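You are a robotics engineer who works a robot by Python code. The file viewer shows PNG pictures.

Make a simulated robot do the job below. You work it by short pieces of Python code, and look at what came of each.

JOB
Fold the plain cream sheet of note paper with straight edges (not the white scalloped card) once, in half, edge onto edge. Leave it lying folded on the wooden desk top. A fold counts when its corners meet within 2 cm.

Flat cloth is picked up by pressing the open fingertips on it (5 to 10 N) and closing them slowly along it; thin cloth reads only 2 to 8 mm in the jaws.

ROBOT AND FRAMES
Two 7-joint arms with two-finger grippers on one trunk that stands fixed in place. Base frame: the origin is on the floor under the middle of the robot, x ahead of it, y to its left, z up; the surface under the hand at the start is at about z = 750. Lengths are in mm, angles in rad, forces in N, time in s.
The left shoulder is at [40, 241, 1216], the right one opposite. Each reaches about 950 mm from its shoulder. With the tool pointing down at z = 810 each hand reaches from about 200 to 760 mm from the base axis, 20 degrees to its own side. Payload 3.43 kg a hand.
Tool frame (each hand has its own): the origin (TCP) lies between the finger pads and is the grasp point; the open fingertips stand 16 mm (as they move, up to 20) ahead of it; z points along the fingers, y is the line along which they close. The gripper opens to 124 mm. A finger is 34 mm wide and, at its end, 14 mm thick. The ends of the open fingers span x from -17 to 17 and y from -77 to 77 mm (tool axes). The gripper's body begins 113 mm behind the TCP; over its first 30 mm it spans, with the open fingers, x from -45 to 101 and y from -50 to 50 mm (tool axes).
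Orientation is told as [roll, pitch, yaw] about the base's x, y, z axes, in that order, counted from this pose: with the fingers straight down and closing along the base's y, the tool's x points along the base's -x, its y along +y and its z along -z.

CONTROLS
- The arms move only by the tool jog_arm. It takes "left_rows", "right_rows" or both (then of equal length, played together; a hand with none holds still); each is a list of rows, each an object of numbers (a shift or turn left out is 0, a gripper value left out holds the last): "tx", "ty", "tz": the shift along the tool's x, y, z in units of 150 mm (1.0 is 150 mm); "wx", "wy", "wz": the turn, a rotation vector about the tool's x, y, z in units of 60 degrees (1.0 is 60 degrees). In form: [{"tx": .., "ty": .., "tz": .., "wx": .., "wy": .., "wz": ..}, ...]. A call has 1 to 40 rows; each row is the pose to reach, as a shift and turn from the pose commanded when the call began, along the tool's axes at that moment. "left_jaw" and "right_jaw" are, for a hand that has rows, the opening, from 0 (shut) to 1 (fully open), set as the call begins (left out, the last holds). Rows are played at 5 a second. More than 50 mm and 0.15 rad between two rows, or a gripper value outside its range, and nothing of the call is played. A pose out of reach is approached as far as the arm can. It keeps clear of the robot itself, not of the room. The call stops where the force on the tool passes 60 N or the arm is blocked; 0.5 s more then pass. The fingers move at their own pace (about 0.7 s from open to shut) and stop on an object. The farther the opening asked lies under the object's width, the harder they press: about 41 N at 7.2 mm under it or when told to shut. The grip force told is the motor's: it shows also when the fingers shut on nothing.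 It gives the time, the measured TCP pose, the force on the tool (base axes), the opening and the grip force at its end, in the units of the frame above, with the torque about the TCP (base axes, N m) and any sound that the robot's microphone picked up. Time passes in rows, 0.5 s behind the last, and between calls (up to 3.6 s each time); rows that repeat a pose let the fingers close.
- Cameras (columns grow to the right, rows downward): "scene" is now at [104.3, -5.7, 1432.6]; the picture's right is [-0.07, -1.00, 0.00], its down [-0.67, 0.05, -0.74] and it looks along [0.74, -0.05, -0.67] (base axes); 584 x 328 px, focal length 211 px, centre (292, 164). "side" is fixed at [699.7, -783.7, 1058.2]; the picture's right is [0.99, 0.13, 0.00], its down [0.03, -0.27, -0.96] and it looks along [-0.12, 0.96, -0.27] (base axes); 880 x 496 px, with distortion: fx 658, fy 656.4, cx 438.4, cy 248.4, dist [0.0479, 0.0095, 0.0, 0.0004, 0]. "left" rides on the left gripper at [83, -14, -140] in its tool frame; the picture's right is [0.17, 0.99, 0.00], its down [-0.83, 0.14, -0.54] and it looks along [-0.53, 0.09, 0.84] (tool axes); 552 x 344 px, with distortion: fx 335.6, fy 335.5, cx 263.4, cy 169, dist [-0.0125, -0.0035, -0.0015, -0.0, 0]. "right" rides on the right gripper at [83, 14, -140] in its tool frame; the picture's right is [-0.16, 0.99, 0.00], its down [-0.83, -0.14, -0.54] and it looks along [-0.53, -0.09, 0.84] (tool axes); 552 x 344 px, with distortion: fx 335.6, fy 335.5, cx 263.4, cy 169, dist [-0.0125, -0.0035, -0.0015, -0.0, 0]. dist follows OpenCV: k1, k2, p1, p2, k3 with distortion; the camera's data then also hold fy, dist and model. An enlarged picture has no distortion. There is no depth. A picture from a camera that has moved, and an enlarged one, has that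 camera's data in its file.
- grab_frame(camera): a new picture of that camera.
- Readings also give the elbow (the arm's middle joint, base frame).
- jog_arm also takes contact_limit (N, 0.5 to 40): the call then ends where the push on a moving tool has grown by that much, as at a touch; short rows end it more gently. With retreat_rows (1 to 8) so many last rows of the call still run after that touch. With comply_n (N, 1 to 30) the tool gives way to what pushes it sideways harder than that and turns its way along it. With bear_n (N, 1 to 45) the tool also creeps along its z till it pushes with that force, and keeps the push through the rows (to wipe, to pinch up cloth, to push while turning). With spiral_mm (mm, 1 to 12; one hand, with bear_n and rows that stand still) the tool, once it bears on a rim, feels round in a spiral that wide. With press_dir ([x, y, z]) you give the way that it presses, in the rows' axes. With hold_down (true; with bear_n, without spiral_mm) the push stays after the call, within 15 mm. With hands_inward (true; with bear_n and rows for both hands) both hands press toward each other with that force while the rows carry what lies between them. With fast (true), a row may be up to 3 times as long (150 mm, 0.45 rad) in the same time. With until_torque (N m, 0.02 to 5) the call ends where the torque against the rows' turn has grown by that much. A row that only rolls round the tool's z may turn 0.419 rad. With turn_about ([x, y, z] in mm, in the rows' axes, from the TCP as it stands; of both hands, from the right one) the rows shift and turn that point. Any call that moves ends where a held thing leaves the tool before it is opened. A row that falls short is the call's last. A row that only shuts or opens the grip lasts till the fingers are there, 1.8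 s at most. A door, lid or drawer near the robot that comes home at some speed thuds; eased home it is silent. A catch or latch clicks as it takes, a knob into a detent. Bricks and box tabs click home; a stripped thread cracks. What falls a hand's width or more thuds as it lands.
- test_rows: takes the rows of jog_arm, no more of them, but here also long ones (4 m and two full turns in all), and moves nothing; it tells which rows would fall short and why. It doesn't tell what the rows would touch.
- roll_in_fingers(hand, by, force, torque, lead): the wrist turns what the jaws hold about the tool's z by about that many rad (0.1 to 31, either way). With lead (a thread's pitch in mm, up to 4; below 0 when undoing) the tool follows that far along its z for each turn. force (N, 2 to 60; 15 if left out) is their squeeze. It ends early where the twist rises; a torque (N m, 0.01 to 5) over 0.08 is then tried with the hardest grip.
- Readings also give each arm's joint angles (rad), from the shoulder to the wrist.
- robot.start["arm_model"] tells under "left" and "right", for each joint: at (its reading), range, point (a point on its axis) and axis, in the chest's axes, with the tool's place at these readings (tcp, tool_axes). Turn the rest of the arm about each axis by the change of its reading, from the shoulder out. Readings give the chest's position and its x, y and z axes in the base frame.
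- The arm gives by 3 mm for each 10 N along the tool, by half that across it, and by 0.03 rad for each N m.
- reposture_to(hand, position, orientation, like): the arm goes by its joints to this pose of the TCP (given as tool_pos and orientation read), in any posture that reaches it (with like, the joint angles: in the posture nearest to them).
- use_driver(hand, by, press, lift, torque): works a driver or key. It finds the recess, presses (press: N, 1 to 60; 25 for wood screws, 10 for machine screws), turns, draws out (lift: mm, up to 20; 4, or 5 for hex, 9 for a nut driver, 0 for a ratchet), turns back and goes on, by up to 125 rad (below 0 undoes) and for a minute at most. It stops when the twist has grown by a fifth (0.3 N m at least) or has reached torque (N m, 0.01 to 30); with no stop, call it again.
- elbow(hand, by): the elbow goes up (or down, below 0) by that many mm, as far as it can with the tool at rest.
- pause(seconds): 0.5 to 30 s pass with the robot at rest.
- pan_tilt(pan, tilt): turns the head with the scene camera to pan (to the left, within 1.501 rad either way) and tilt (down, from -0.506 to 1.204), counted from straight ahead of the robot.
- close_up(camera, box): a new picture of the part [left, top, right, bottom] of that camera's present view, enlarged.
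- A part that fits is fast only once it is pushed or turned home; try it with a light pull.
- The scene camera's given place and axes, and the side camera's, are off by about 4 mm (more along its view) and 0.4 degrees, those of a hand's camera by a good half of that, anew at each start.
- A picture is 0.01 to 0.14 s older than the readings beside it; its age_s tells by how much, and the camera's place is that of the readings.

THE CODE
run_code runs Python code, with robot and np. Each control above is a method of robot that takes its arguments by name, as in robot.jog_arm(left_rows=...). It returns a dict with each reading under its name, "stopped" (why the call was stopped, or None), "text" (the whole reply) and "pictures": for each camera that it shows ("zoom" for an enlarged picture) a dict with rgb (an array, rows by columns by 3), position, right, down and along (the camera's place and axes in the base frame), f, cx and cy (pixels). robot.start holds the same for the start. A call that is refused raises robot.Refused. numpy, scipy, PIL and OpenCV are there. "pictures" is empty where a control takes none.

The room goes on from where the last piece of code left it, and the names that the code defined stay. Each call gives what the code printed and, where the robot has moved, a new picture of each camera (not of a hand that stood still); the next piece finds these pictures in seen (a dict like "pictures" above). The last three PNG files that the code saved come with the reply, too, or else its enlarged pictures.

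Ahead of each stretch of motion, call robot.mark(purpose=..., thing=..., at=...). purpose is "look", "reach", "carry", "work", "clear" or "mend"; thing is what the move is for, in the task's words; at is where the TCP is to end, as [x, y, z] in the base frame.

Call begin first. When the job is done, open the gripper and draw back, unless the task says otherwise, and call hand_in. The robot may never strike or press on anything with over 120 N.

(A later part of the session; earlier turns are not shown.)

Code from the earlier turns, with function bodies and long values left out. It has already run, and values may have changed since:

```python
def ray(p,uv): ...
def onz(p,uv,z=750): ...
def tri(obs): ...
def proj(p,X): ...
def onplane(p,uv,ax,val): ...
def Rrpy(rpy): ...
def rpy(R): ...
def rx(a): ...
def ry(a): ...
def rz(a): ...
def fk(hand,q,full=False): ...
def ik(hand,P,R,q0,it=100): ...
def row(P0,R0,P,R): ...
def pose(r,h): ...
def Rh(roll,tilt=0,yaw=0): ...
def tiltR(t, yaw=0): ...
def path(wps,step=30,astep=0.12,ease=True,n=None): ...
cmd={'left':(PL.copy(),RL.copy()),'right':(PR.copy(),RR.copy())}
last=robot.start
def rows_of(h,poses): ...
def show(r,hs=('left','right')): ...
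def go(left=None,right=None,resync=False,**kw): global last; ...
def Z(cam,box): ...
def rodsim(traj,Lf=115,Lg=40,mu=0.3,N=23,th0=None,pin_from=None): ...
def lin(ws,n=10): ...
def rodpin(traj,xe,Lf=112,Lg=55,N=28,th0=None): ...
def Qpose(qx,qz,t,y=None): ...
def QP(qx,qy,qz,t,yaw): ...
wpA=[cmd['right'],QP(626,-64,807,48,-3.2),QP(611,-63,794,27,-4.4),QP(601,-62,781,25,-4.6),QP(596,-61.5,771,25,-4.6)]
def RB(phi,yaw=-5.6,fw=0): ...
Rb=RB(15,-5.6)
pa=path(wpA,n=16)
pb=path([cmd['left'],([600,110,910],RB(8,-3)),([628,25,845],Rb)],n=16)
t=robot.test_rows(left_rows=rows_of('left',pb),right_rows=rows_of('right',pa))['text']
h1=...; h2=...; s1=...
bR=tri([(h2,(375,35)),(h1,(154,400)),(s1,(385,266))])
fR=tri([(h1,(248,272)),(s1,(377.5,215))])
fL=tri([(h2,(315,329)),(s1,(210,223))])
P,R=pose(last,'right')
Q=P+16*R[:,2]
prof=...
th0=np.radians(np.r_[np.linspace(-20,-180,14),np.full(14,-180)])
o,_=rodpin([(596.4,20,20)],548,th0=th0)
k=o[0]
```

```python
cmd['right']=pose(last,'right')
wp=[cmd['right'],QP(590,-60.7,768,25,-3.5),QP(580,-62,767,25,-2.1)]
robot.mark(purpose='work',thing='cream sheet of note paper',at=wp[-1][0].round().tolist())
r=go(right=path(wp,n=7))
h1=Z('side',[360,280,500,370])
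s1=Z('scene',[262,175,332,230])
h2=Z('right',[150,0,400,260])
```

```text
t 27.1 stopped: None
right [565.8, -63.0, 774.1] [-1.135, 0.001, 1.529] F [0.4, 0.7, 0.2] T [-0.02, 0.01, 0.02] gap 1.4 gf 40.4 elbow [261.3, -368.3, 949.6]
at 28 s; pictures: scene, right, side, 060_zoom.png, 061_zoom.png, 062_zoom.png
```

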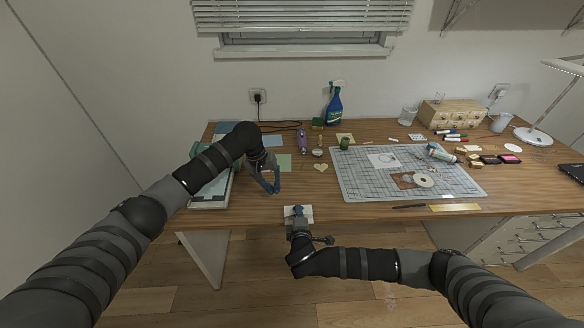

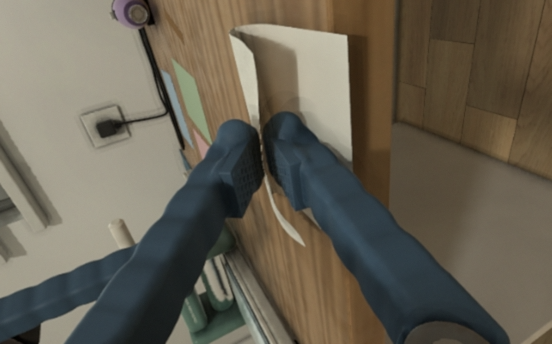

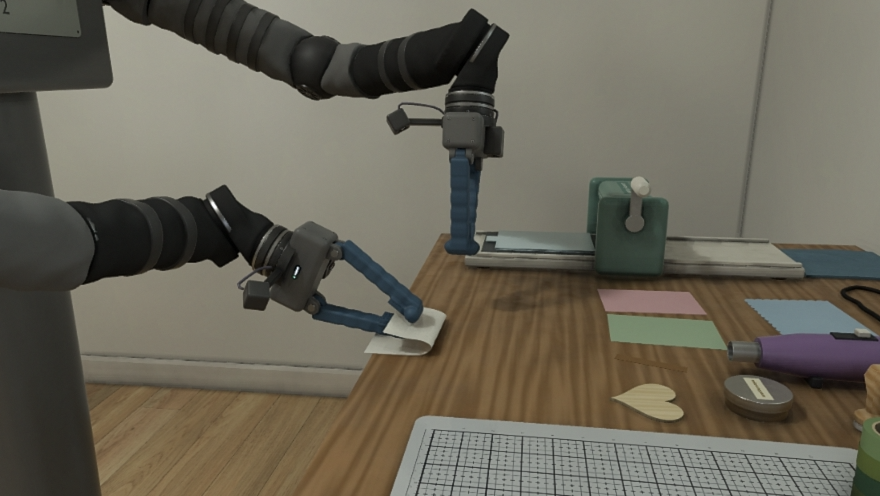

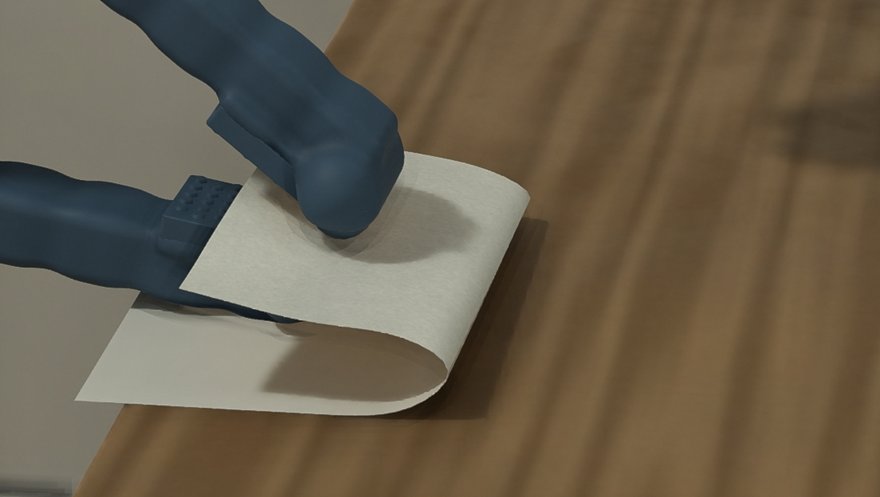

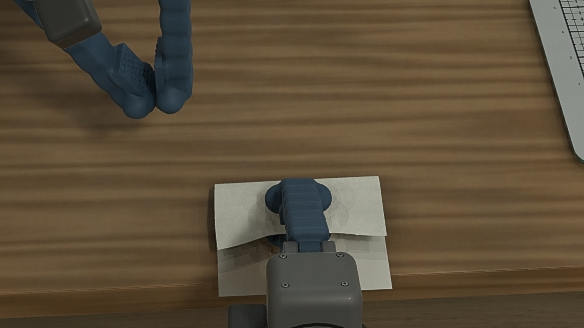

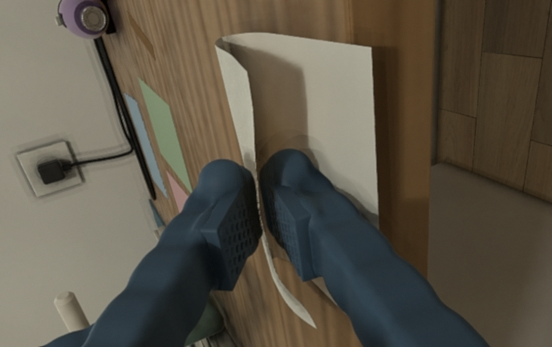

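```python
bR=tri([(h2,(371.5,47)),(h1,(75,400)),(s1,(391.5,289))]);print('baseR',bR)
print('baseL',onz(s1,(219.5,296),747),'baseR',onz(s1,(391.5,289),747))
fR=tri([(h1,(179,289)),(s1,(386,236))]);print('flapR',fR)
fL=tri([(h2,(315,328)),(s1,(217,250))]);print('flapL',fL)
P,R=pose(last,'right');Q=P+16*R[:,2];print('Q',Q)
prof=np.array([onplane(h1,uv,1,-118) for uv in [(75,400),(200,408),(330,415),(370,415),(405,409),(430,396),(445,380),(446,366),(434,349),(410,336),(370,328),(320,322),(250,308),(179,289)]])
print(prof,np.cumsum(np.linalg.norm(np.diff(prof,axis=0),axis=1)))
Rp=RB(-2,-2)
L=[([560,28,800],Rp),([550,28,772],Rp),([560,28,810],Rp),([628,-21,800],Rp),([628,-21,772],Rp),([628,-55,772],Rp)]
Rr=[QP(605,-62,770,25,-2.1)]*2+[QP(586,-62,764,25,-2.1)]*4
print(robot.test_rows(left_rows=rows_of('left',L),right_rows=rows_of('right',Rr))['text'])
```

```text
baseR (array([ 530.1, -115.5,  746.5]), [np.float64(1.235175507104798), np.float64(0.42400208040212023), np.float64(1.0553638116514104)])
baseL [531.1  -8.  747. ] baseR [ 528.9 -114.7  747. ]
flapR (array([ 551.6, -112.9,  770.6]), [np.float64(0.028214920323388043), np.float64(0.028214920323495672)])
flapL (array([553.7,  -8.3, 764.6]), [np.float64(1.1186236297158734), np.float64(1.118623629715993)])
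Q [580.3 -63.6 767.3]
[[ 530.6 -118.   747.2]
 [ 556.5 -118.   747. ]
 [ 583.2 -118.   747. ]
 [ 591.3 -118.   747.5]
 [ 598.5 -118.   749.2]
 [ 603.6 -118.   752.3]
 [ 606.6 -118.   756. ]
 [ 606.8 -118.   759. ]
 [ 604.4 -118.   762.6]
 [ 599.6 -118.   765.1]
 [ 591.5 -118.   766.4]
 [ 581.4 -118.   767.1]
 [ 567.2 -118.   769.4]
 [ 552.7 -118.   772.7]] [ 25.9  52.6  60.8  68.1  74.1  78.8  81.9  86.2  91.6  99.8 110.  124.4
 139.2]
every row is in reach
at 28 s; pictures: scene, side
```

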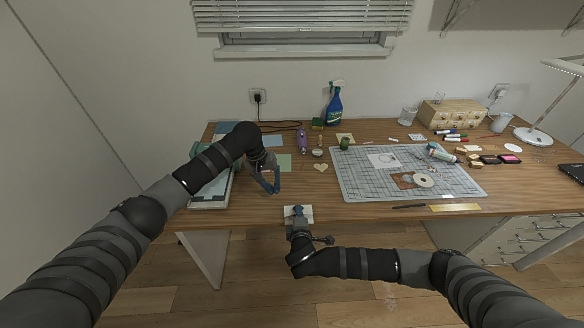

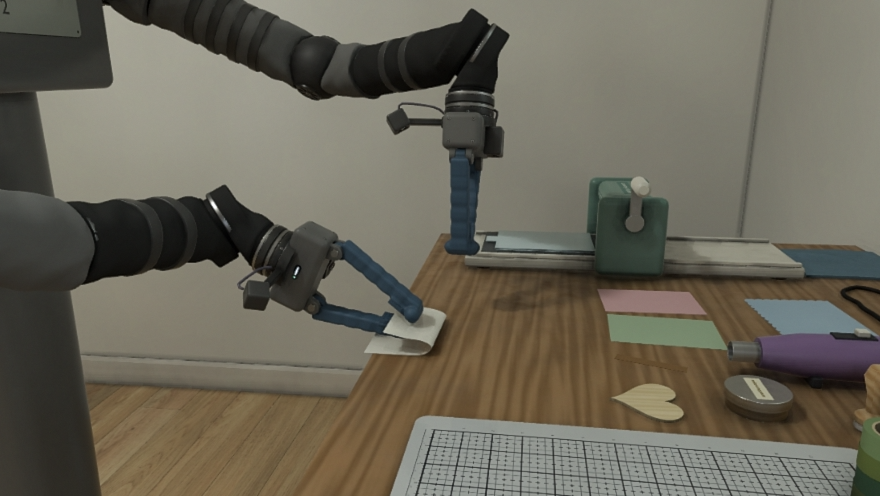

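```python
cmd['right']=pose(last,'right');cmd['left']=pose(last,'left')
Rp=RB(-2,-1.5)
pa=path([cmd['right'],QP(607,-63.5,769,25,-2.1)],n=9)
pb=path([cmd['left'],([570,28,822],RB(2,-2)),([553,27,792],Rp)],n=9)
t=robot.test_rows(left_rows=rows_of('left',pb),right_rows=rows_of('right',pa))['text'];print(t)
if t.startswith('every'):
    robot.mark(purpose='mend',thing='cream sheet of note paper',at=[553,27,772])
    r=go(left=pb,right=pa,left_jaw=70/124)
    h1=Z('side',[360,280,500,370])
    s1=Z('scene',[262,175,332,230])
    h5=Z('left',[60,40,300,190])
```

```text
every row is in reach
t 30.0 stopped: None
left [551.9, 26.1, 792.3] [0.036, -0.001, -0.03] F [0.3, 0.3, -0.6] T [0.03, -0.03, -0.05] gap 70.2 gf 0.0 elbow [360.9, 291.5, 1039.3]
right [592.4, -63.1, 776.3] [-1.135, 0.001, 1.529] F [0.6, -0.4, 0.2] T [0.03, 0.05, 0.0] gap 1.4 gf 40.8 elbow [276.1, -362.3, 961.7]
at 30 s; pictures: scene, right, left, side, 068_zoom.png, 069_zoom.png, 070_zoom.png
```

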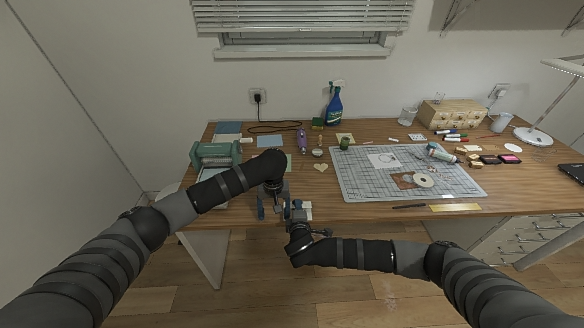

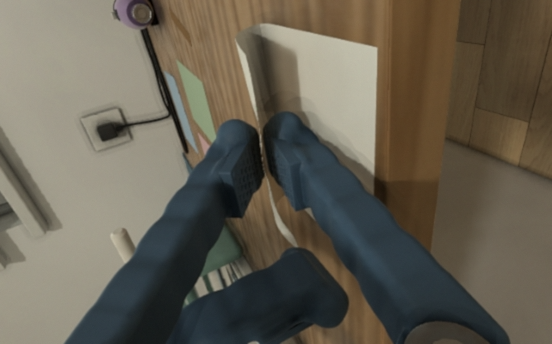

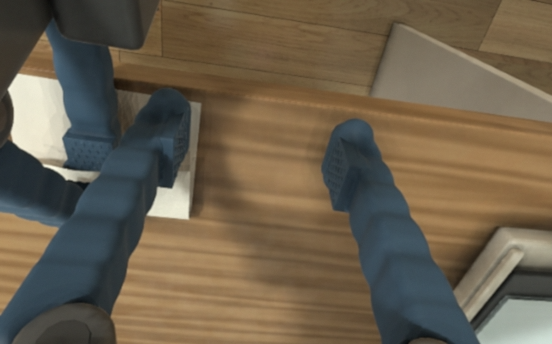

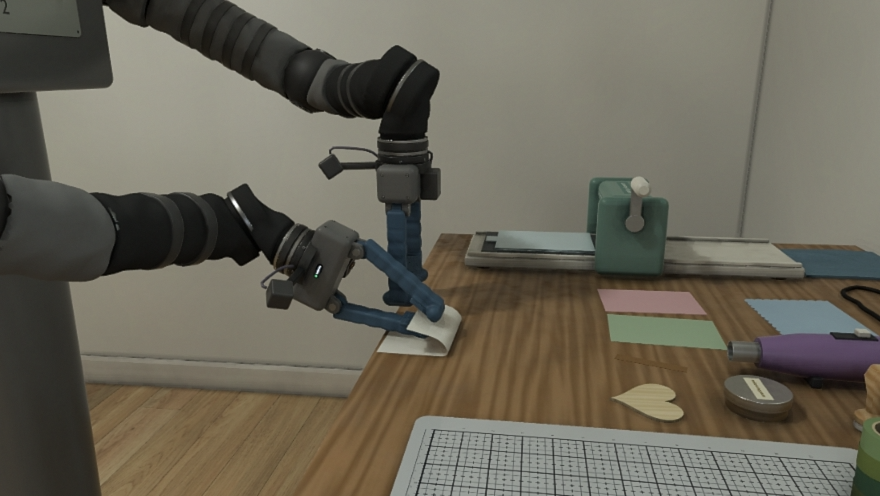

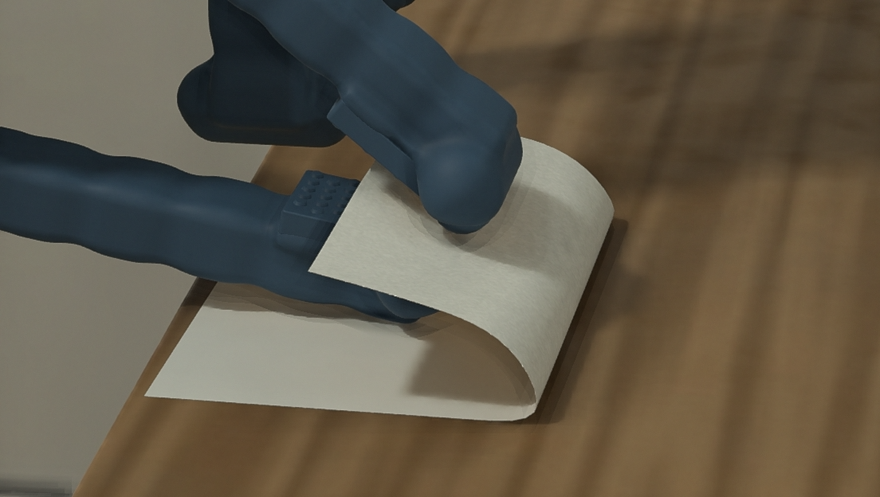

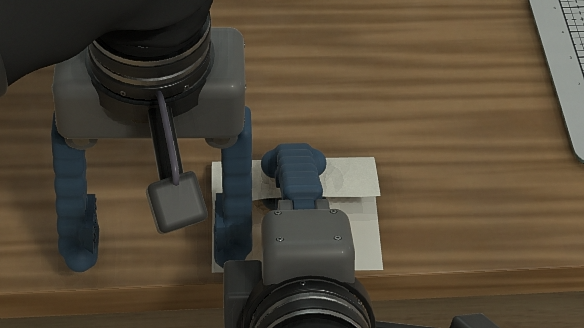

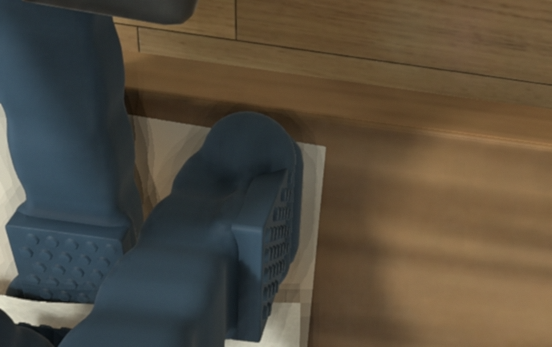

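```python
h3=Z('side',[420,328,470,360])
h2=Z('right',[210,10,310,80])
HL=seen['left']
print('baseL',tri([(h5,(326,147)),(s1,(213,273))]),onz(h5,(326,147),750),'baseR',tri([(seen['right'],(377,46.5)),(h1,(145,396)),(s1,(383,269))]),onz(seen['right'],(377,46.5),750))
print('base edge pt',onz(h5,(133,116),750),'desk edge',onz(h5,(300,118),750))
prof=np.array([onplane(h1,uv,1,-117) for uv in [(145,396),(300,406),(450,417),(490,420),(515,420),(529,416),(535,408),(534,392),(524,366),(505,343),(475,323),(440,310),(380,291),(309,270)]])
print(prof,np.cumsum(np.linalg.norm(np.diff(prof,axis=0),axis=1)))
print('B foot',[onplane(h1,uv,1,-16) for uv in [(177,97),(212,141),(332,146),(208,60)]])
```

```text
baseL (array([536.5,  -6.4, 765.9]), [np.float64(1.9222726449576986), np.float64(1.9222726449576117)]) [544.1  -9.8 750. ] baseR (array([ 544.3, -112.4,  746.9]), [np.float64(1.4242470668490346), np.float64(0.6070233231703366), np.float64(1.1440915653806567)]) [ 542.6 -113.8  750. ]
base edge pt [541.8 -55.2 750. ] desk edge [537.5 -16.1 750. ]
[[ 544.9 -117.   748.5]
 [ 576.9 -117.   748.1]
 [ 607.5 -117.   747.5]
 [ 615.6 -117.   747.3]
 [ 620.6 -117.   747.6]
 [ 623.5 -117.   748.7]
 [ 624.7 -117.   750.5]
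 [ 624.4 -117.   753.9]
 [ 622.4 -117.   759.4]
 [ 618.6 -117.   764.2]
 [ 612.6 -117.   768.2]
 [ 605.5 -117.   770.6]
 [ 593.4 -117.   774. ]
 [ 579.1 -117.   777.8]] [ 31.9  62.5  70.7  75.7  78.7  80.9  84.4  90.3  96.4 103.6 111.  123.6
 138.4]
B foot [array([530.8, -16. , 776.1]), array([538.8, -16. , 765.8]), array([566.6, -16. , 765.9]), array([538.2, -16. , 785.4])]
at 30 s; pictures: 072_zoom.png, 073_zoom.png
```

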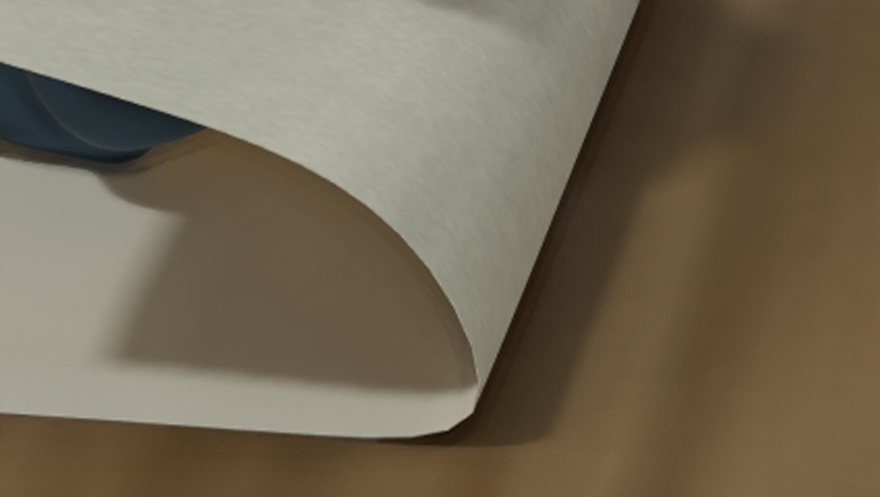

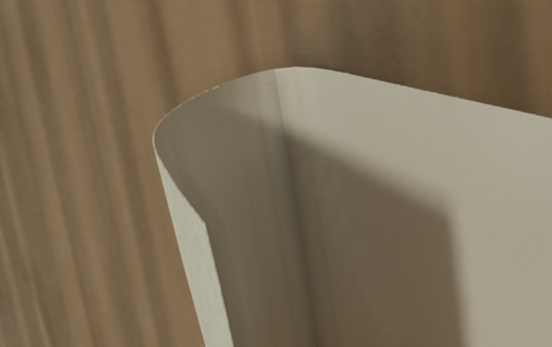

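```python
cmd['left']=pose(last,'left')
robot.mark(purpose='mend',thing='cream sheet of note paper',at=[540,26,771])
r=go(left=[([548,26,789],Rp),([542,26,783],Rp),([540,26,778],Rp),([540,26,775.5],Rp)])
r=go(left=[cmd['left']]*6,bear_n=5,hold_down=True,resync=True)
print(r['text'].split('head pan')[1])
h1=Z('side',[360,280,500,370])
h5=Z('left',[60,40,300,190])
```

```text
t 31.2 stopped: None
left [541.5, 25.8, 773.6] [0.036, -0.001, -0.03] F [0.6, -0.2, 0.5] T [-0.01, -0.01, 0.0] gap 70.2 gf 0.1 elbow [349.3, 291.7, 1028.0]
t 32.6 stopped: None
left [541.1, 25.0, 771.5] [0.028, 0.007, -0.026] F [-1.3, 0.4, 4.6] T [-0.16, -0.04, -0.05] gap 70.2 gf 0.0 elbow [350.6, 291.3, 1027.5]
, tilt: [-0.068, 0.735]
stops so far: 1, the hardest at 96 N
at 33 s; pictures: scene, left, side, 076_zoom.png, 077_zoom.png
```

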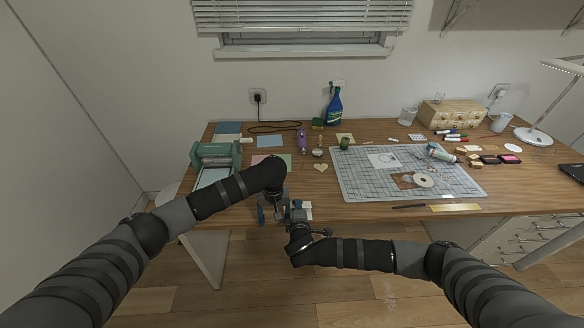

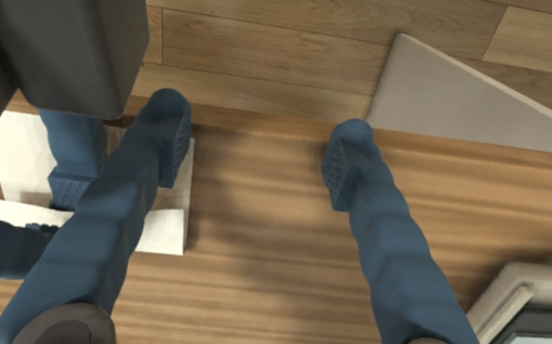

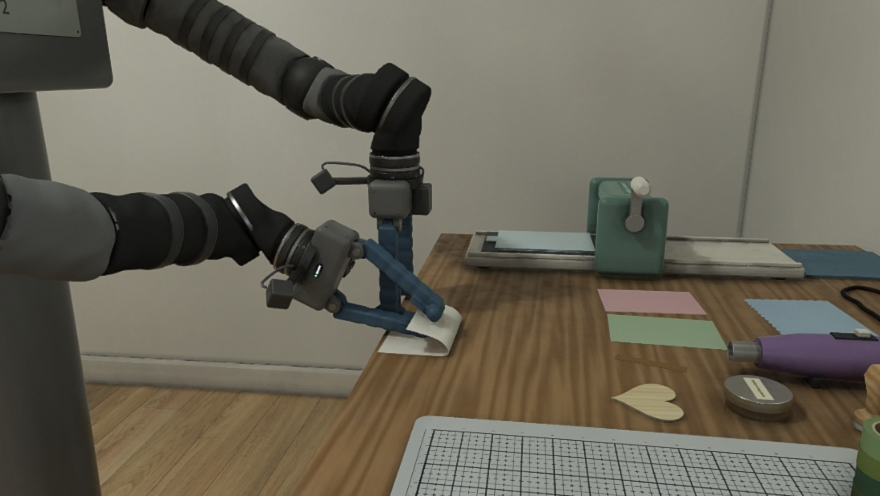

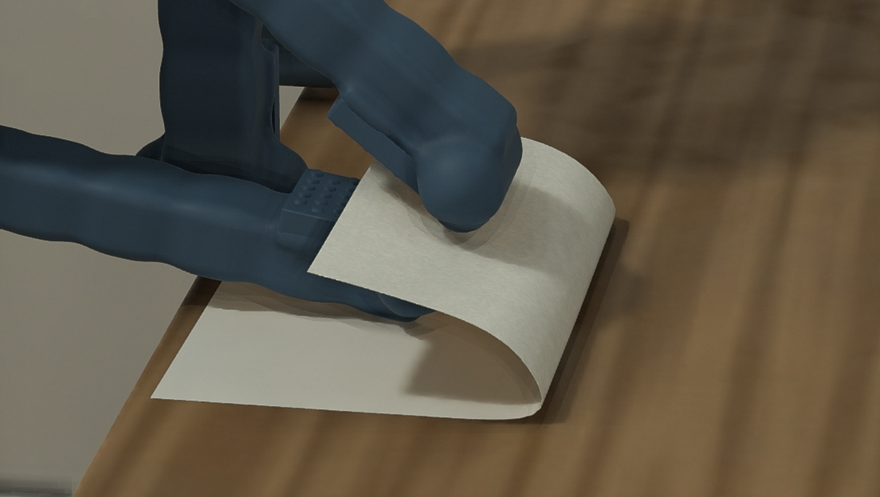

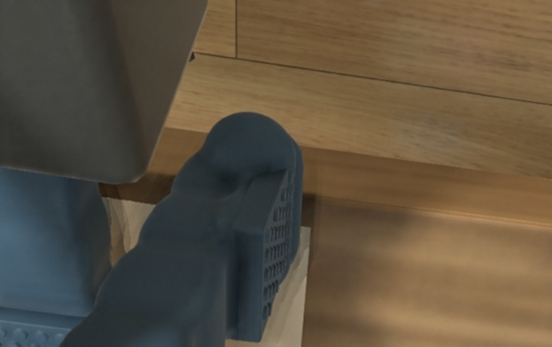

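```python
cmd['right']=pose(last,'right')
wp=[cmd['right'],QP(600,-63.2,774,25,-1.8),QP(587,-62.9,776,25,-1.5),QP(577,-62.7,773,25,-1.3)]
p=path(wp,n=10)
t=robot.test_rows(right_rows=rows_of('right',p))['text'];print(t)
if t.startswith('every'):
    robot.mark(purpose='work',thing='cream sheet of note paper',at=wp[-1][0].round().tolist())
    r=go(right=p);show(r,['left'])
    h1=Z('side',[360,280,500,370])
    s1=Z('scene',[262,175,332,230])
    h5=Z('left',[0,90,240,240])
```

```text
every row is in reach
t 34.9 stopped: None
right [562.9, -63.0, 778.9] [-1.137, 0.001, 1.55] F [0.1, 0.4, 0.2] T [0.0, 0.04, 0.0] gap 1.4 gf 41.1 elbow [261.4, -375.5, 952.2]
t 34.9 stopped: None
left [541.1, 25.0, 771.6] [0.028, 0.007, -0.026] F [-0.1, 0.2, 5.0] T [-0.18, -0.03, 0.0] gap 70.2 gf 0.1 elbow [350.6, 291.3, 1027.5]
at 35 s; pictures: scene, right, side, 081_zoom.png, 082_zoom.png, 083_zoom.png
```

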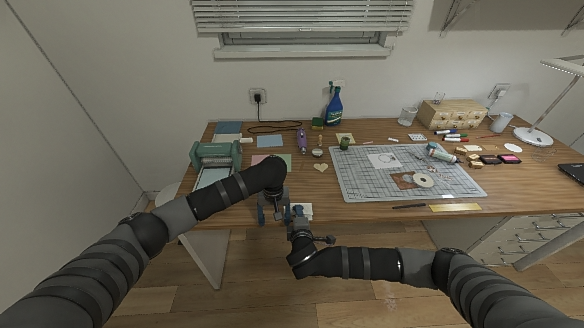

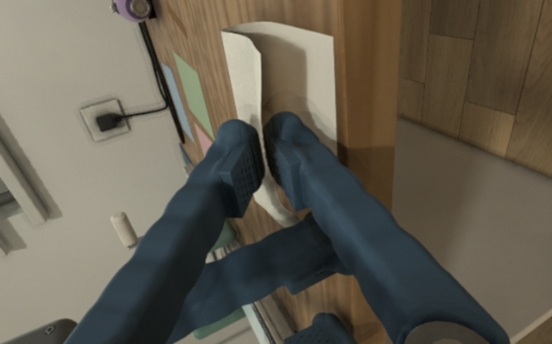

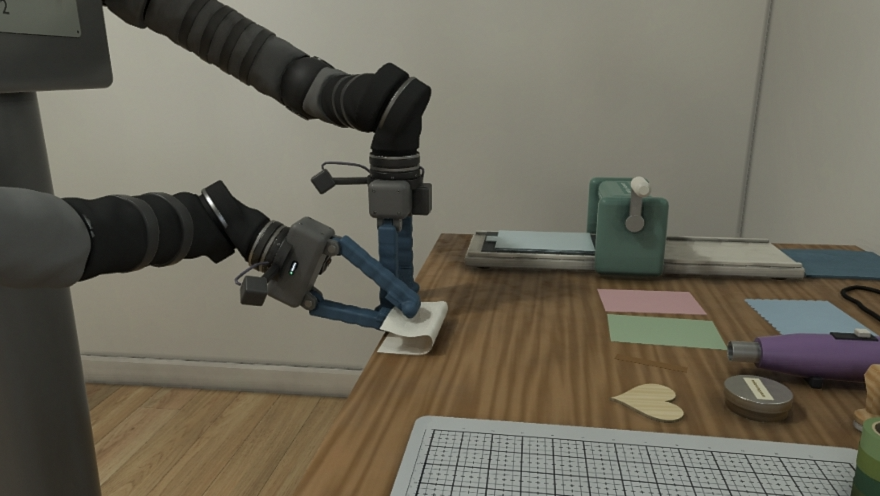

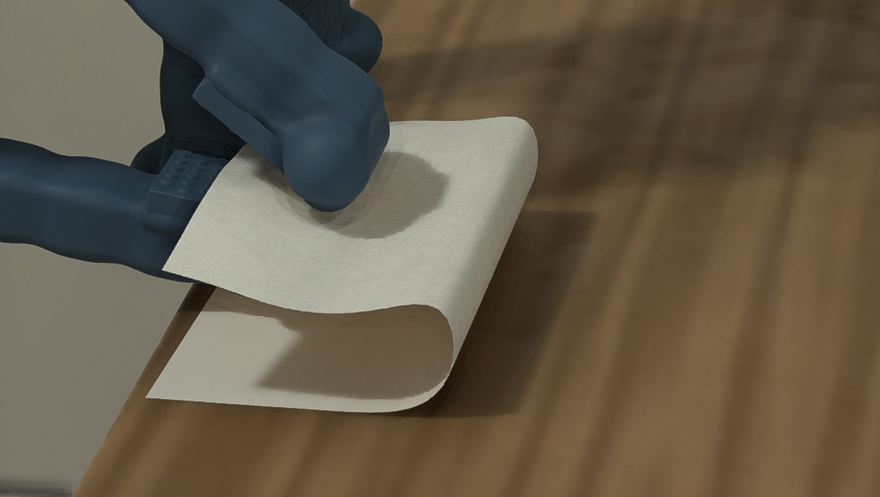

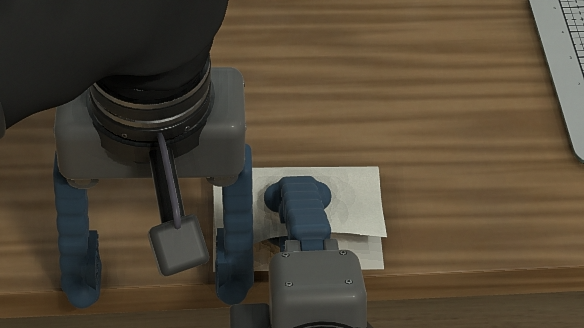

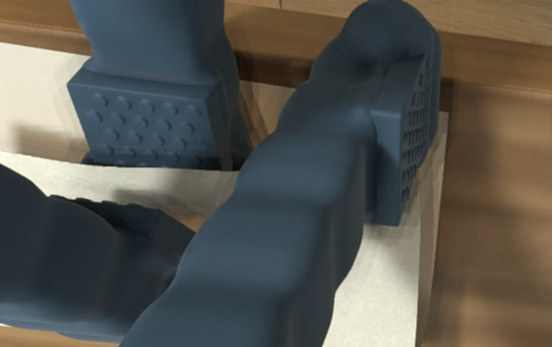

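```python
H=seen['right']
print('baseR',tri([(H,(332.5,36.5)),(h1,(146,397)),(s1,(383.5,269))]),'baseL',onz(h5,(448,112),750))
print('flapR',tri([(h1,(162,269)),(s1,(386.5,237))]))
P,R=pose(last,'right');Q=P+16*R[:,2];print('Q',Q)
prof=np.array([onplane(h1,uv,1,-115) for uv in [(146,397),(250,405),(340,411),(390,411),(420,404),(440,390),(451,370),(453,345),(450,322),(442,309),(427,304),(400,307),(360,312),(320,312),(280,306),(220,290),(162,269)]])
print(prof,np.cumsum(np.linalg.norm(np.diff(prof,axis=0),axis=1)))
print('left',[onplane(h1,uv,1,-7) for uv in [(390,122),(450,121),(515,117),(532,128),(538,155)]])
h2=Z('right',[200,130,400,280])
```

```text
baseR (array([ 544.4, -112.6,  746.9]), [np.float64(1.5363918442630475), np.float64(0.6496700058170178), np.float64(1.2459185894569207)]) baseL [543.8 -10.  750. ]
flapR (array([ 548.1, -112.4,  774.5]), [np.float64(0.011281022090059507), np.float64(0.011281022090261408)])
Q [577.4 -63.3 772.2]
[[ 544.7 -115.   747.4]
 [ 566.2 -115.   746.8]
 [ 584.7 -115.   746.6]
 [ 595.  -115.   747.2]
 [ 601.1 -115.   749.1]
 [ 605.2 -115.   752.4]
 [ 607.4 -115.   756.9]
 [ 607.8 -115.   762.3]
 [ 607.2 -115.   767.2]
 [ 605.6 -115.   770. ]
 [ 602.6 -115.   770.9]
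 [ 597.1 -115.   769.9]
 [ 589.  -115.   768.4]
 [ 580.9 -115.   768. ]
 [ 572.7 -115.   768.8]
 [ 560.5 -115.   771.7]
 [ 548.7 -115.   775.6]] [ 21.5  40.   50.3  56.7  62.   67.   72.5  77.4  80.6  83.8  89.3  97.6
 105.7 113.9 126.5 138.9]
left [array([578.6,  -7. , 769. ]), array([592.5,  -7. , 769.9]), array([607.4,  -7. , 771.6]), array([611.3,  -7. , 769.1]), array([612.7,  -7. , 762.6])]
at 35 s; pictures: 085_zoom.png
```

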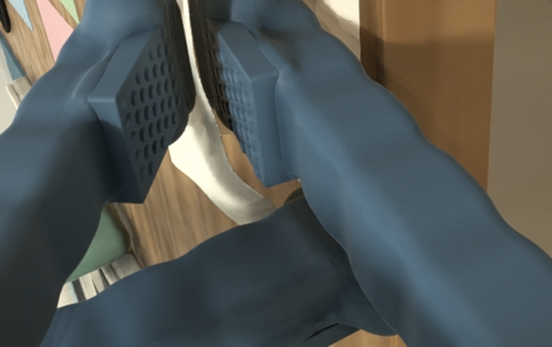

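```python
cmd['right']=pose(last,'right')
robot.mark(purpose='work',thing='cream sheet of note paper',at=QP(576,-63.2,762.5,25,-1.2)[0].round().tolist())
r=go(right=[QP(577,-63.2,770,25,-1.2),QP(576.3,-63.2,767.5,25,-1.2),QP(576,-63.2,765.5,25,-1.2)],contact_limit=2.5)
dn=(cmd['right'][1].T@np.array([0,0,-1.])).tolist()
r=go(right=[cmd['right']]*6,bear_n=5,press_dir=dn,hold_down=True,resync=True);show(r,['left'])
P,R=pose(last,'right');Q=P+16*R[:,2];print('Q',Q)
h1=Z('side',[360,280,500,370])
h2=Z('right',[150,0,400,260])
```

```text
t 36.0 stopped: None
right [561.5, -63.3, 771.8] [-1.133, 0.002, 1.548] F [1.0, 0.3, 0.1] T [-0.02, 0.01, -0.03] gap 1.4 gf 41.4 elbow [257.2, -373.6, 950.1]
t 37.5 stopped: None
right [561.8, -62.3, 770.0] [-1.135, 0.002, 1.555] F [-0.5, -0.3, 4.5] T [-0.02, 0.04, -0.02] gap 1.4 gf 40.5 elbow [257.2, -373.6, 950.1]
t 37.5 stopped: None
left [541.1, 25.0, 771.6] [0.028, 0.007, -0.026] F [-0.8, 0.7, 4.7] T [-0.17, -0.02, -0.01] gap 70.2 gf 0.0 elbow [350.6, 291.3, 1027.5]
Q [576.3 -62.5 763.2]
at 37 s; pictures: scene, right, side, 088_zoom.png, 089_zoom.png
```

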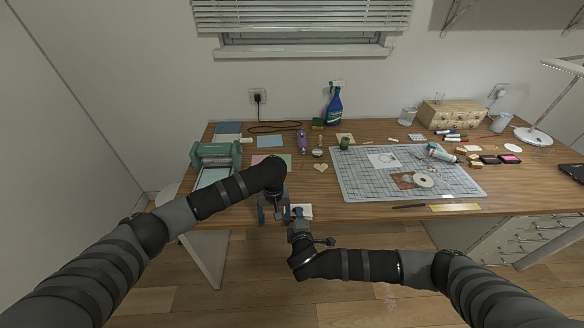

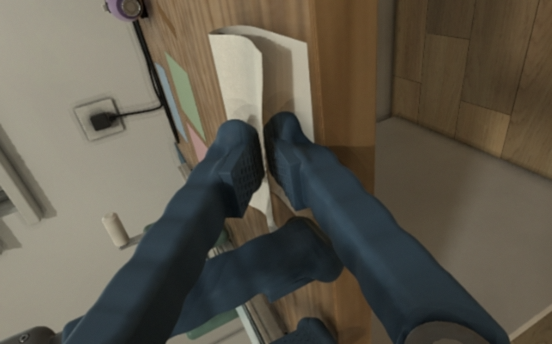

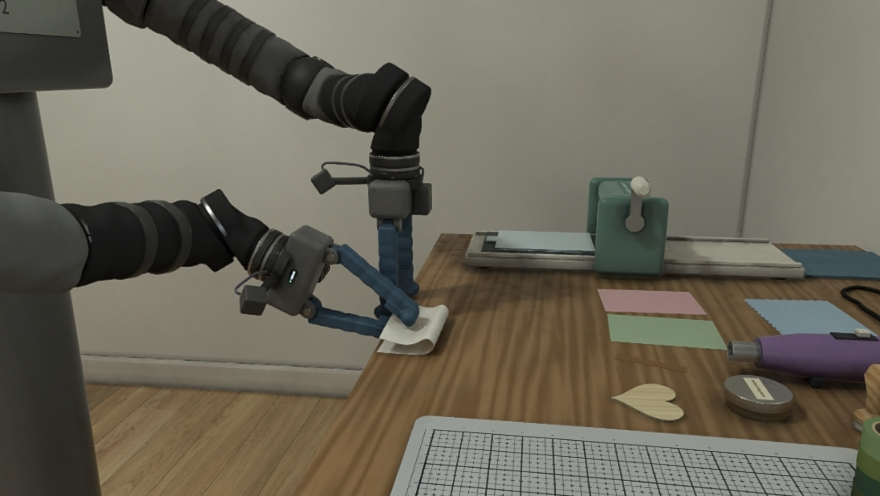

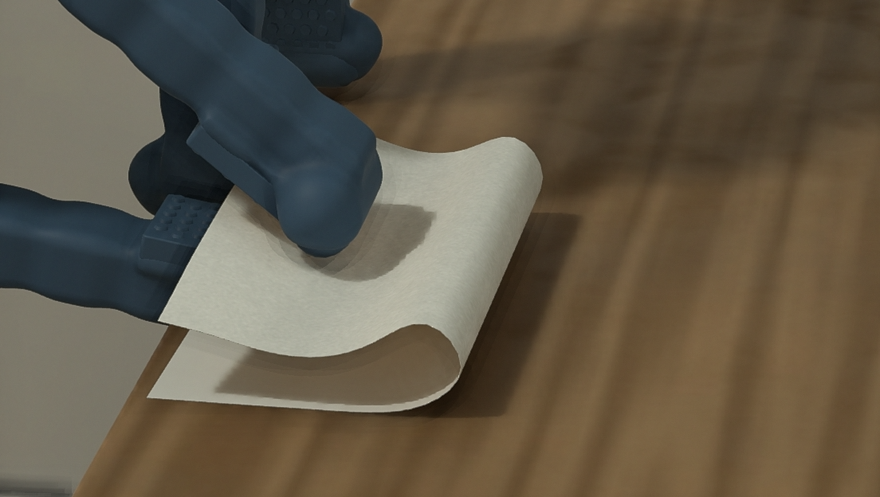

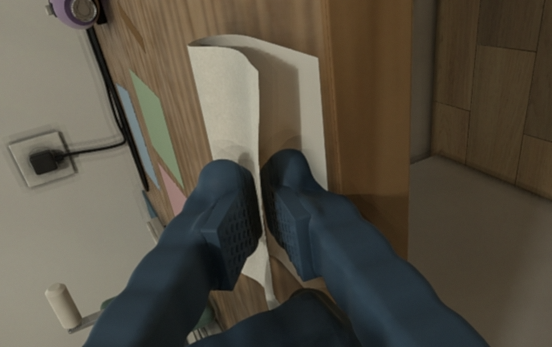

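```python
cmd['left']=pose(last,'left')
Rv=RB(0,-1.2)
wp=[([540,26,777],Rp),([540,42,782],Rp),([565,42,808],Rv),([608,0,817],Rv),([614,-50,810],Rv),([614,-61.5,799],Rv)]
print(robot.test_rows(left_rows=rows_of('left',wp+[([614,-61.5,770],Rv)]))['text'])
robot.mark(purpose='reach',thing='cream sheet of note paper',at=[614,-61.5,799])
P0=cmd['left'][0]
r=go(left=[(P0+[0,0,3],cmd['left'][1]),(P0+[-1,1,5.5],cmd['left'][1])],resync=True)
p=path([cmd['left']]+wp[1:],step=20)
r=go(left=p,left_jaw=40/124);show(r,['right'])
h1=Z('side',[360,280,500,370])
s1=Z('scene',[262,175,332,230])
```

```text
every row is in reach
t 38.2 stopped: None
left [538.3, 28.0, 775.5] [0.033, 0.009, -0.025] F [0.3, 0.0, 0.5] T [-0.02, -0.01, 0.02] gap 70.2 gf 0.0 elbow [355.4, 294.1, 1029.4]
t 41.1 stopped: None
left [615.8, -61.8, 798.2] [0.002, -0.002, -0.027] F [0.3, 0.4, 0.1] T [0.0, -0.02, 0.02] gap 40.3 gf 0.0 elbow [370.8, 163.3, 1076.4]
t 41.1 stopped: None
right [561.9, -62.2, 770.0] [-1.135, 0.0, 1.555] F [-1.2, -0.9, 4.5] T [-0.02, 0.04, 0.04] gap 1.4 gf 41.3 elbow [259.0, -374.4, 951.0]
at 41 s; pictures: scene, left, side, 094_zoom.png, 095_zoom.png
```

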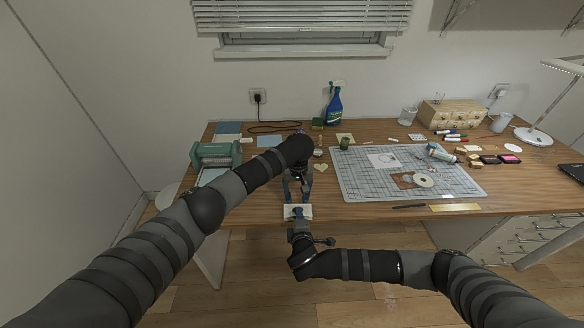

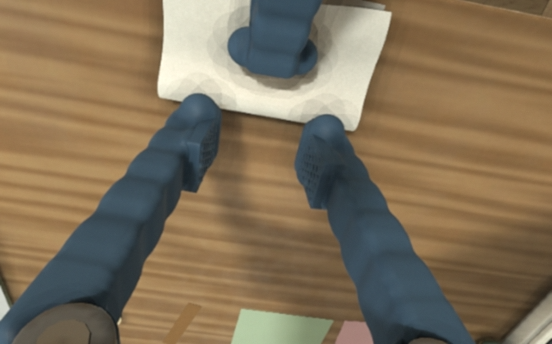

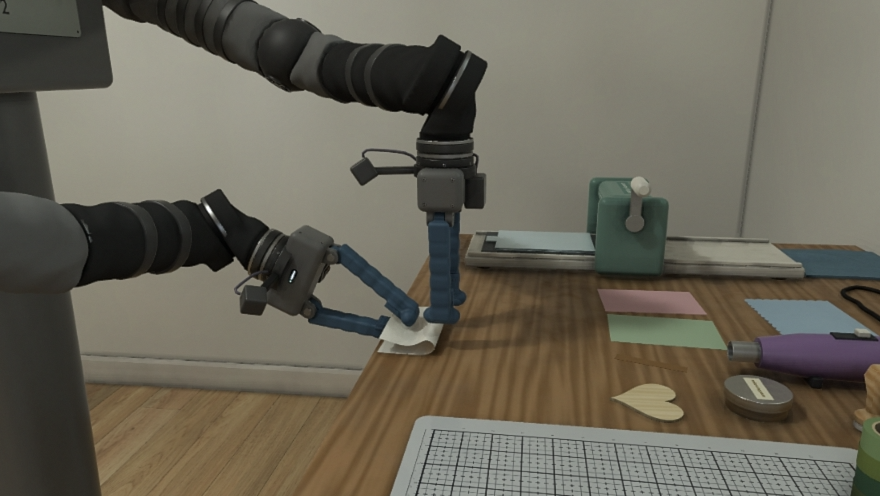

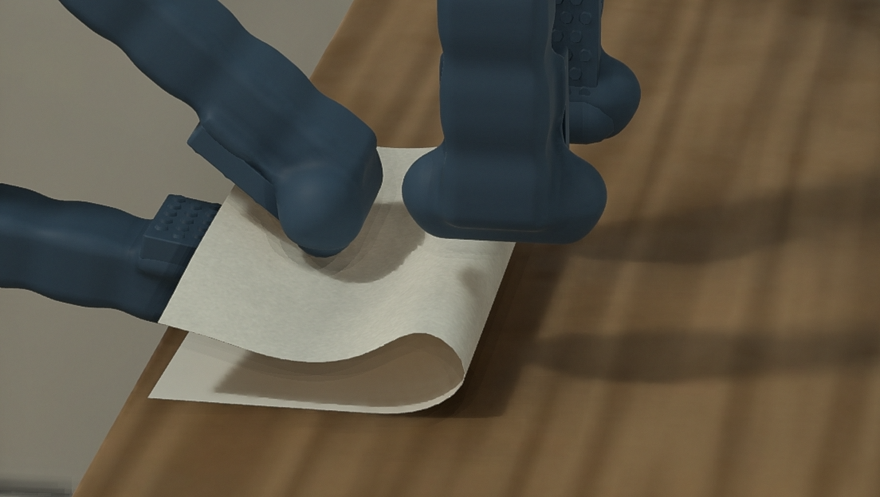

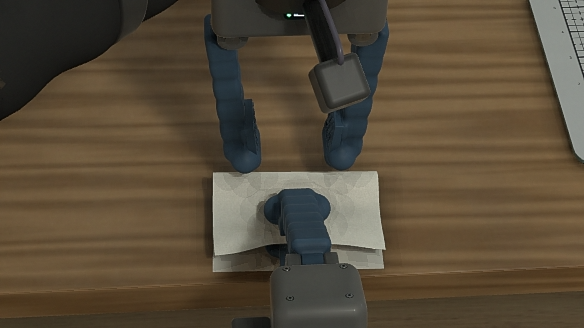

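```python
cmd['left']=pose(last,'left')
robot.mark(purpose='work',thing='cream sheet of note paper',at=[612.5,-61.5,771])
pts=[(613,795),(611,791),(610.5,787),(610.8,783.5),(611.3,780),(611.8,777),(612.2,774.5),(612.5,772.5),(612.5,771),(612.5,769.5)]
r=go(left=[([x,-61.5,z],Rv) for x,z in pts],contact_limit=5);show(r,['right'])
h1=Z('side',[360,280,500,370])
s1=Z('scene',[262,175,332,230])
```

```text
t 43.6 stopped: None
left [612.8, -62.2, 771.4] [-0.005, -0.001, -0.016] F [-0.8, -0.2, 1.2] T [0.04, 0.04, 0.01] gap 40.3 gf 0.1 elbow [362.8, 156.4, 1065.4]
t 43.6 stopped: None
right [562.1, -62.2, 770.0] [-1.134, 0.002, 1.555] F [0.3, -1.3, 4.3] T [-0.03, 0.03, -0.02] gap 1.4 gf 41.4 elbow [260.8, -374.6, 951.7]
at 44 s; pictures: scene, left, side, 098_zoom.png, 099_zoom.png
```

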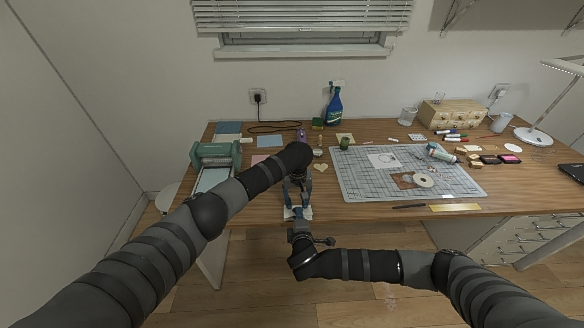

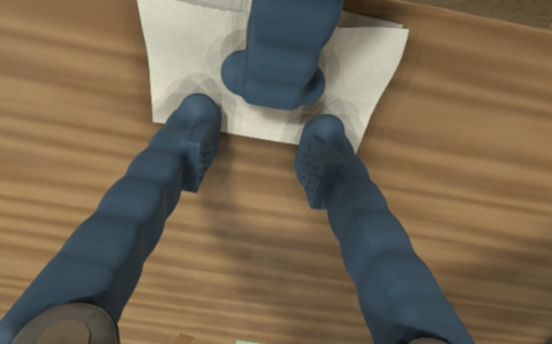

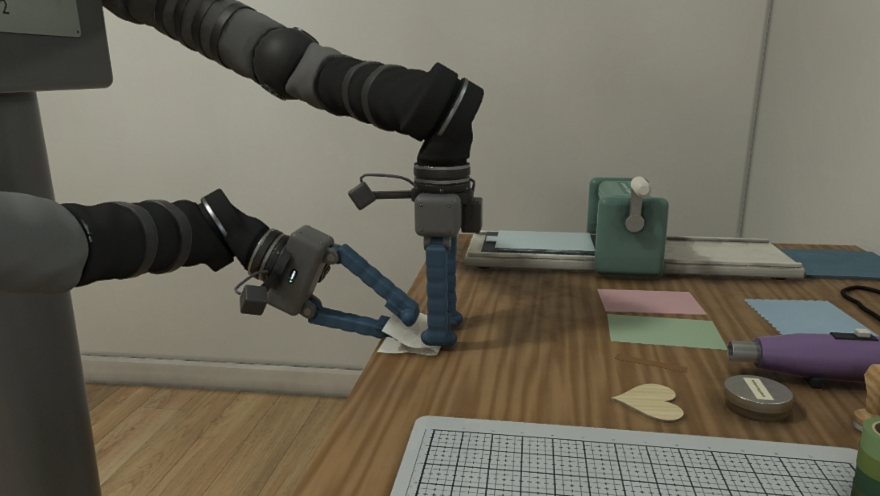

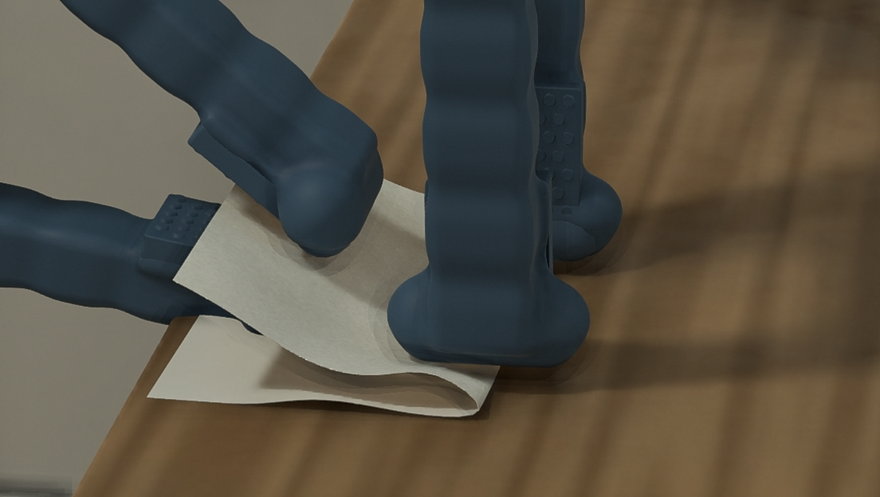

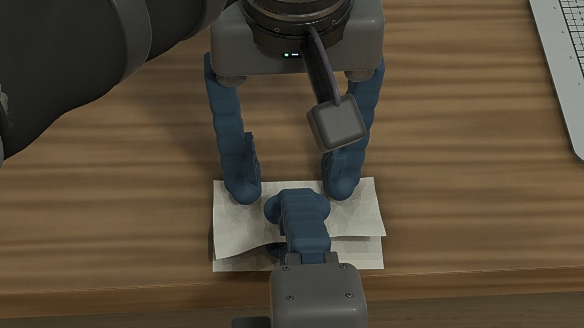

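```python
cmd['left']=pose(last,'left')
robot.mark(purpose='work',thing='cream sheet of note paper',at=[612.5,-61.5,770])
r=go(left=[cmd['left']]*7,bear_n=25,resync=True);show(r,['right'])
print(r['text'].split('head pan')[1])
h1=Z('side',[385,320,465,365])
h5=Z('left',[120,0,420,187])
print(onplane(h1,(478,412),1,-115))
```

```text
t 45.2 stopped: None
left [611.4, -62.1, 770.0] [-0.001, 0.004, -0.017] F [-7.2, 2.3, 24.0] T [0.23, 0.36, 0.04] gap 40.3 gf 0.1 elbow [362.9, 152.3, 1068.0]
t 45.2 stopped: None
right [562.3, -62.1, 769.9] [-1.135, 0.002, 1.555] F [2.5, 1.0, 5.1] T [-0.01, 0.08, -0.01] gap 1.4 gf 40.7 elbow [260.8, -374.6, 951.7]
, tilt: [-0.068, 0.735]
stops so far: 1, the hardest at 96 N
[ 603.4 -115.   744. ]
at 45 s; pictures: scene, side, 102_zoom.png, 103_zoom.png
```

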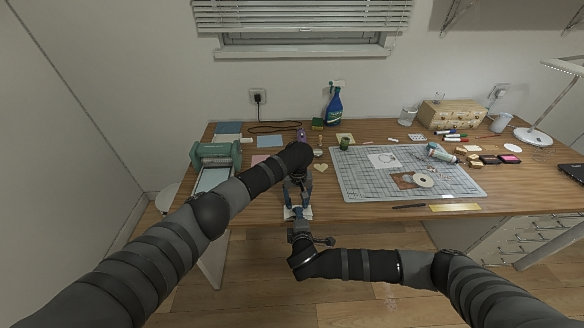

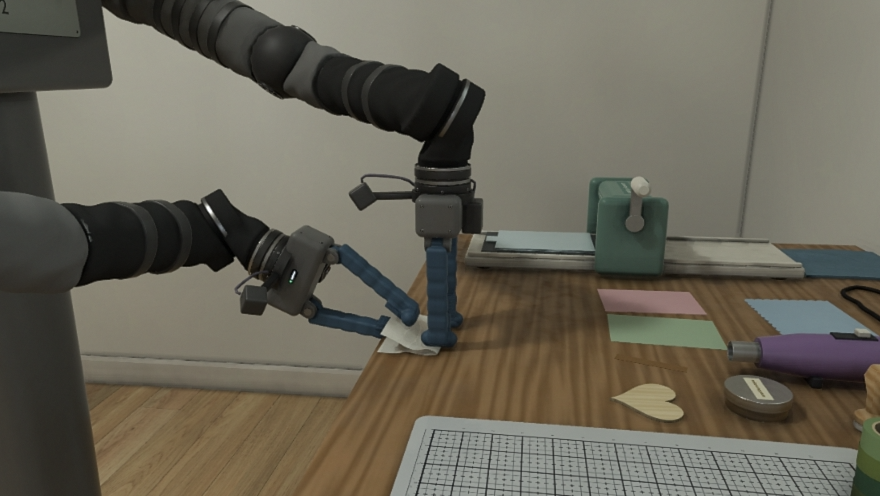

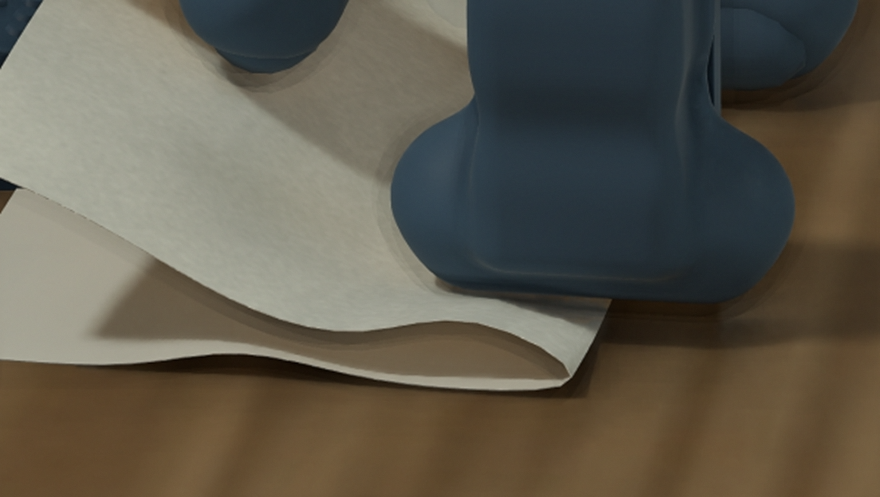

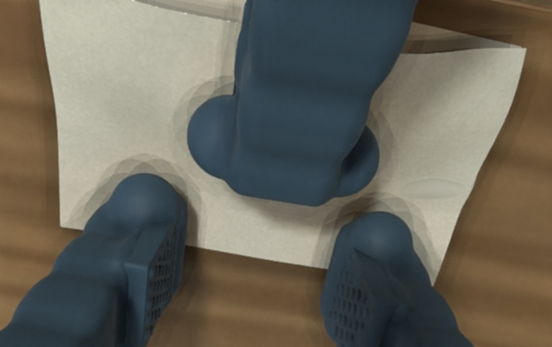

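```python
cmd['right']=pose(last,'right')
P0,R0_=cmd['right']
robot.mark(purpose='clear',thing='cream sheet of note paper',at=[490,-70,785])
r=go(right=[(P0+[0.5,0,1.5],R0_)]*3,right_jaw=7/124,resync=True)
P0,R0_=cmd['right']
if r['right_finger_gap']>4:
    p=[(P0+np.array(d),R0_) for d in [(-1,0,1.5),(-5,0,3),(-13,0,4),(-24,0,5),(-36,0,6),(-50,-2,8),(-62,-5,12),(-70,-8,15)]]
    r=go(right=p);show(r,['left'])
h1=Z('side',[360,280,500,370])
s1=Z('scene',[262,175,332,230])
h5=Z('left',[120,0,420,187])
```

```text
t 46.1 stopped: None
right [561.6, -62.0, 771.4] [-1.14, 0.001, 1.553] F [1.7, -0.4, 5.2] T [-0.04, -0.06, 0.02] gap 6.0 gf 0.1 elbow [260.6, -373.3, 950.5]
t 48.7 stopped: None
right [490.2, -69.3, 783.8] [-1.133, -0.003, 1.554] F [0.9, 0.4, -0.2] T [-0.02, 0.01, 0.02] gap 6.6 gf 0.1 elbow [220.7, -393.1, 935.9]
t 48.7 stopped: None
left [611.4, -62.9, 769.9] [-0.003, 0.001, -0.017] F [-5.9, 2.3, 24.1] T [0.23, 0.23, 0.02] gap 40.3 gf 0.1 elbow [362.9, 152.3, 1068.0]
at 49 s; pictures: scene, right, side, 107_zoom.png, 108_zoom.png, 109_zoom.png
```

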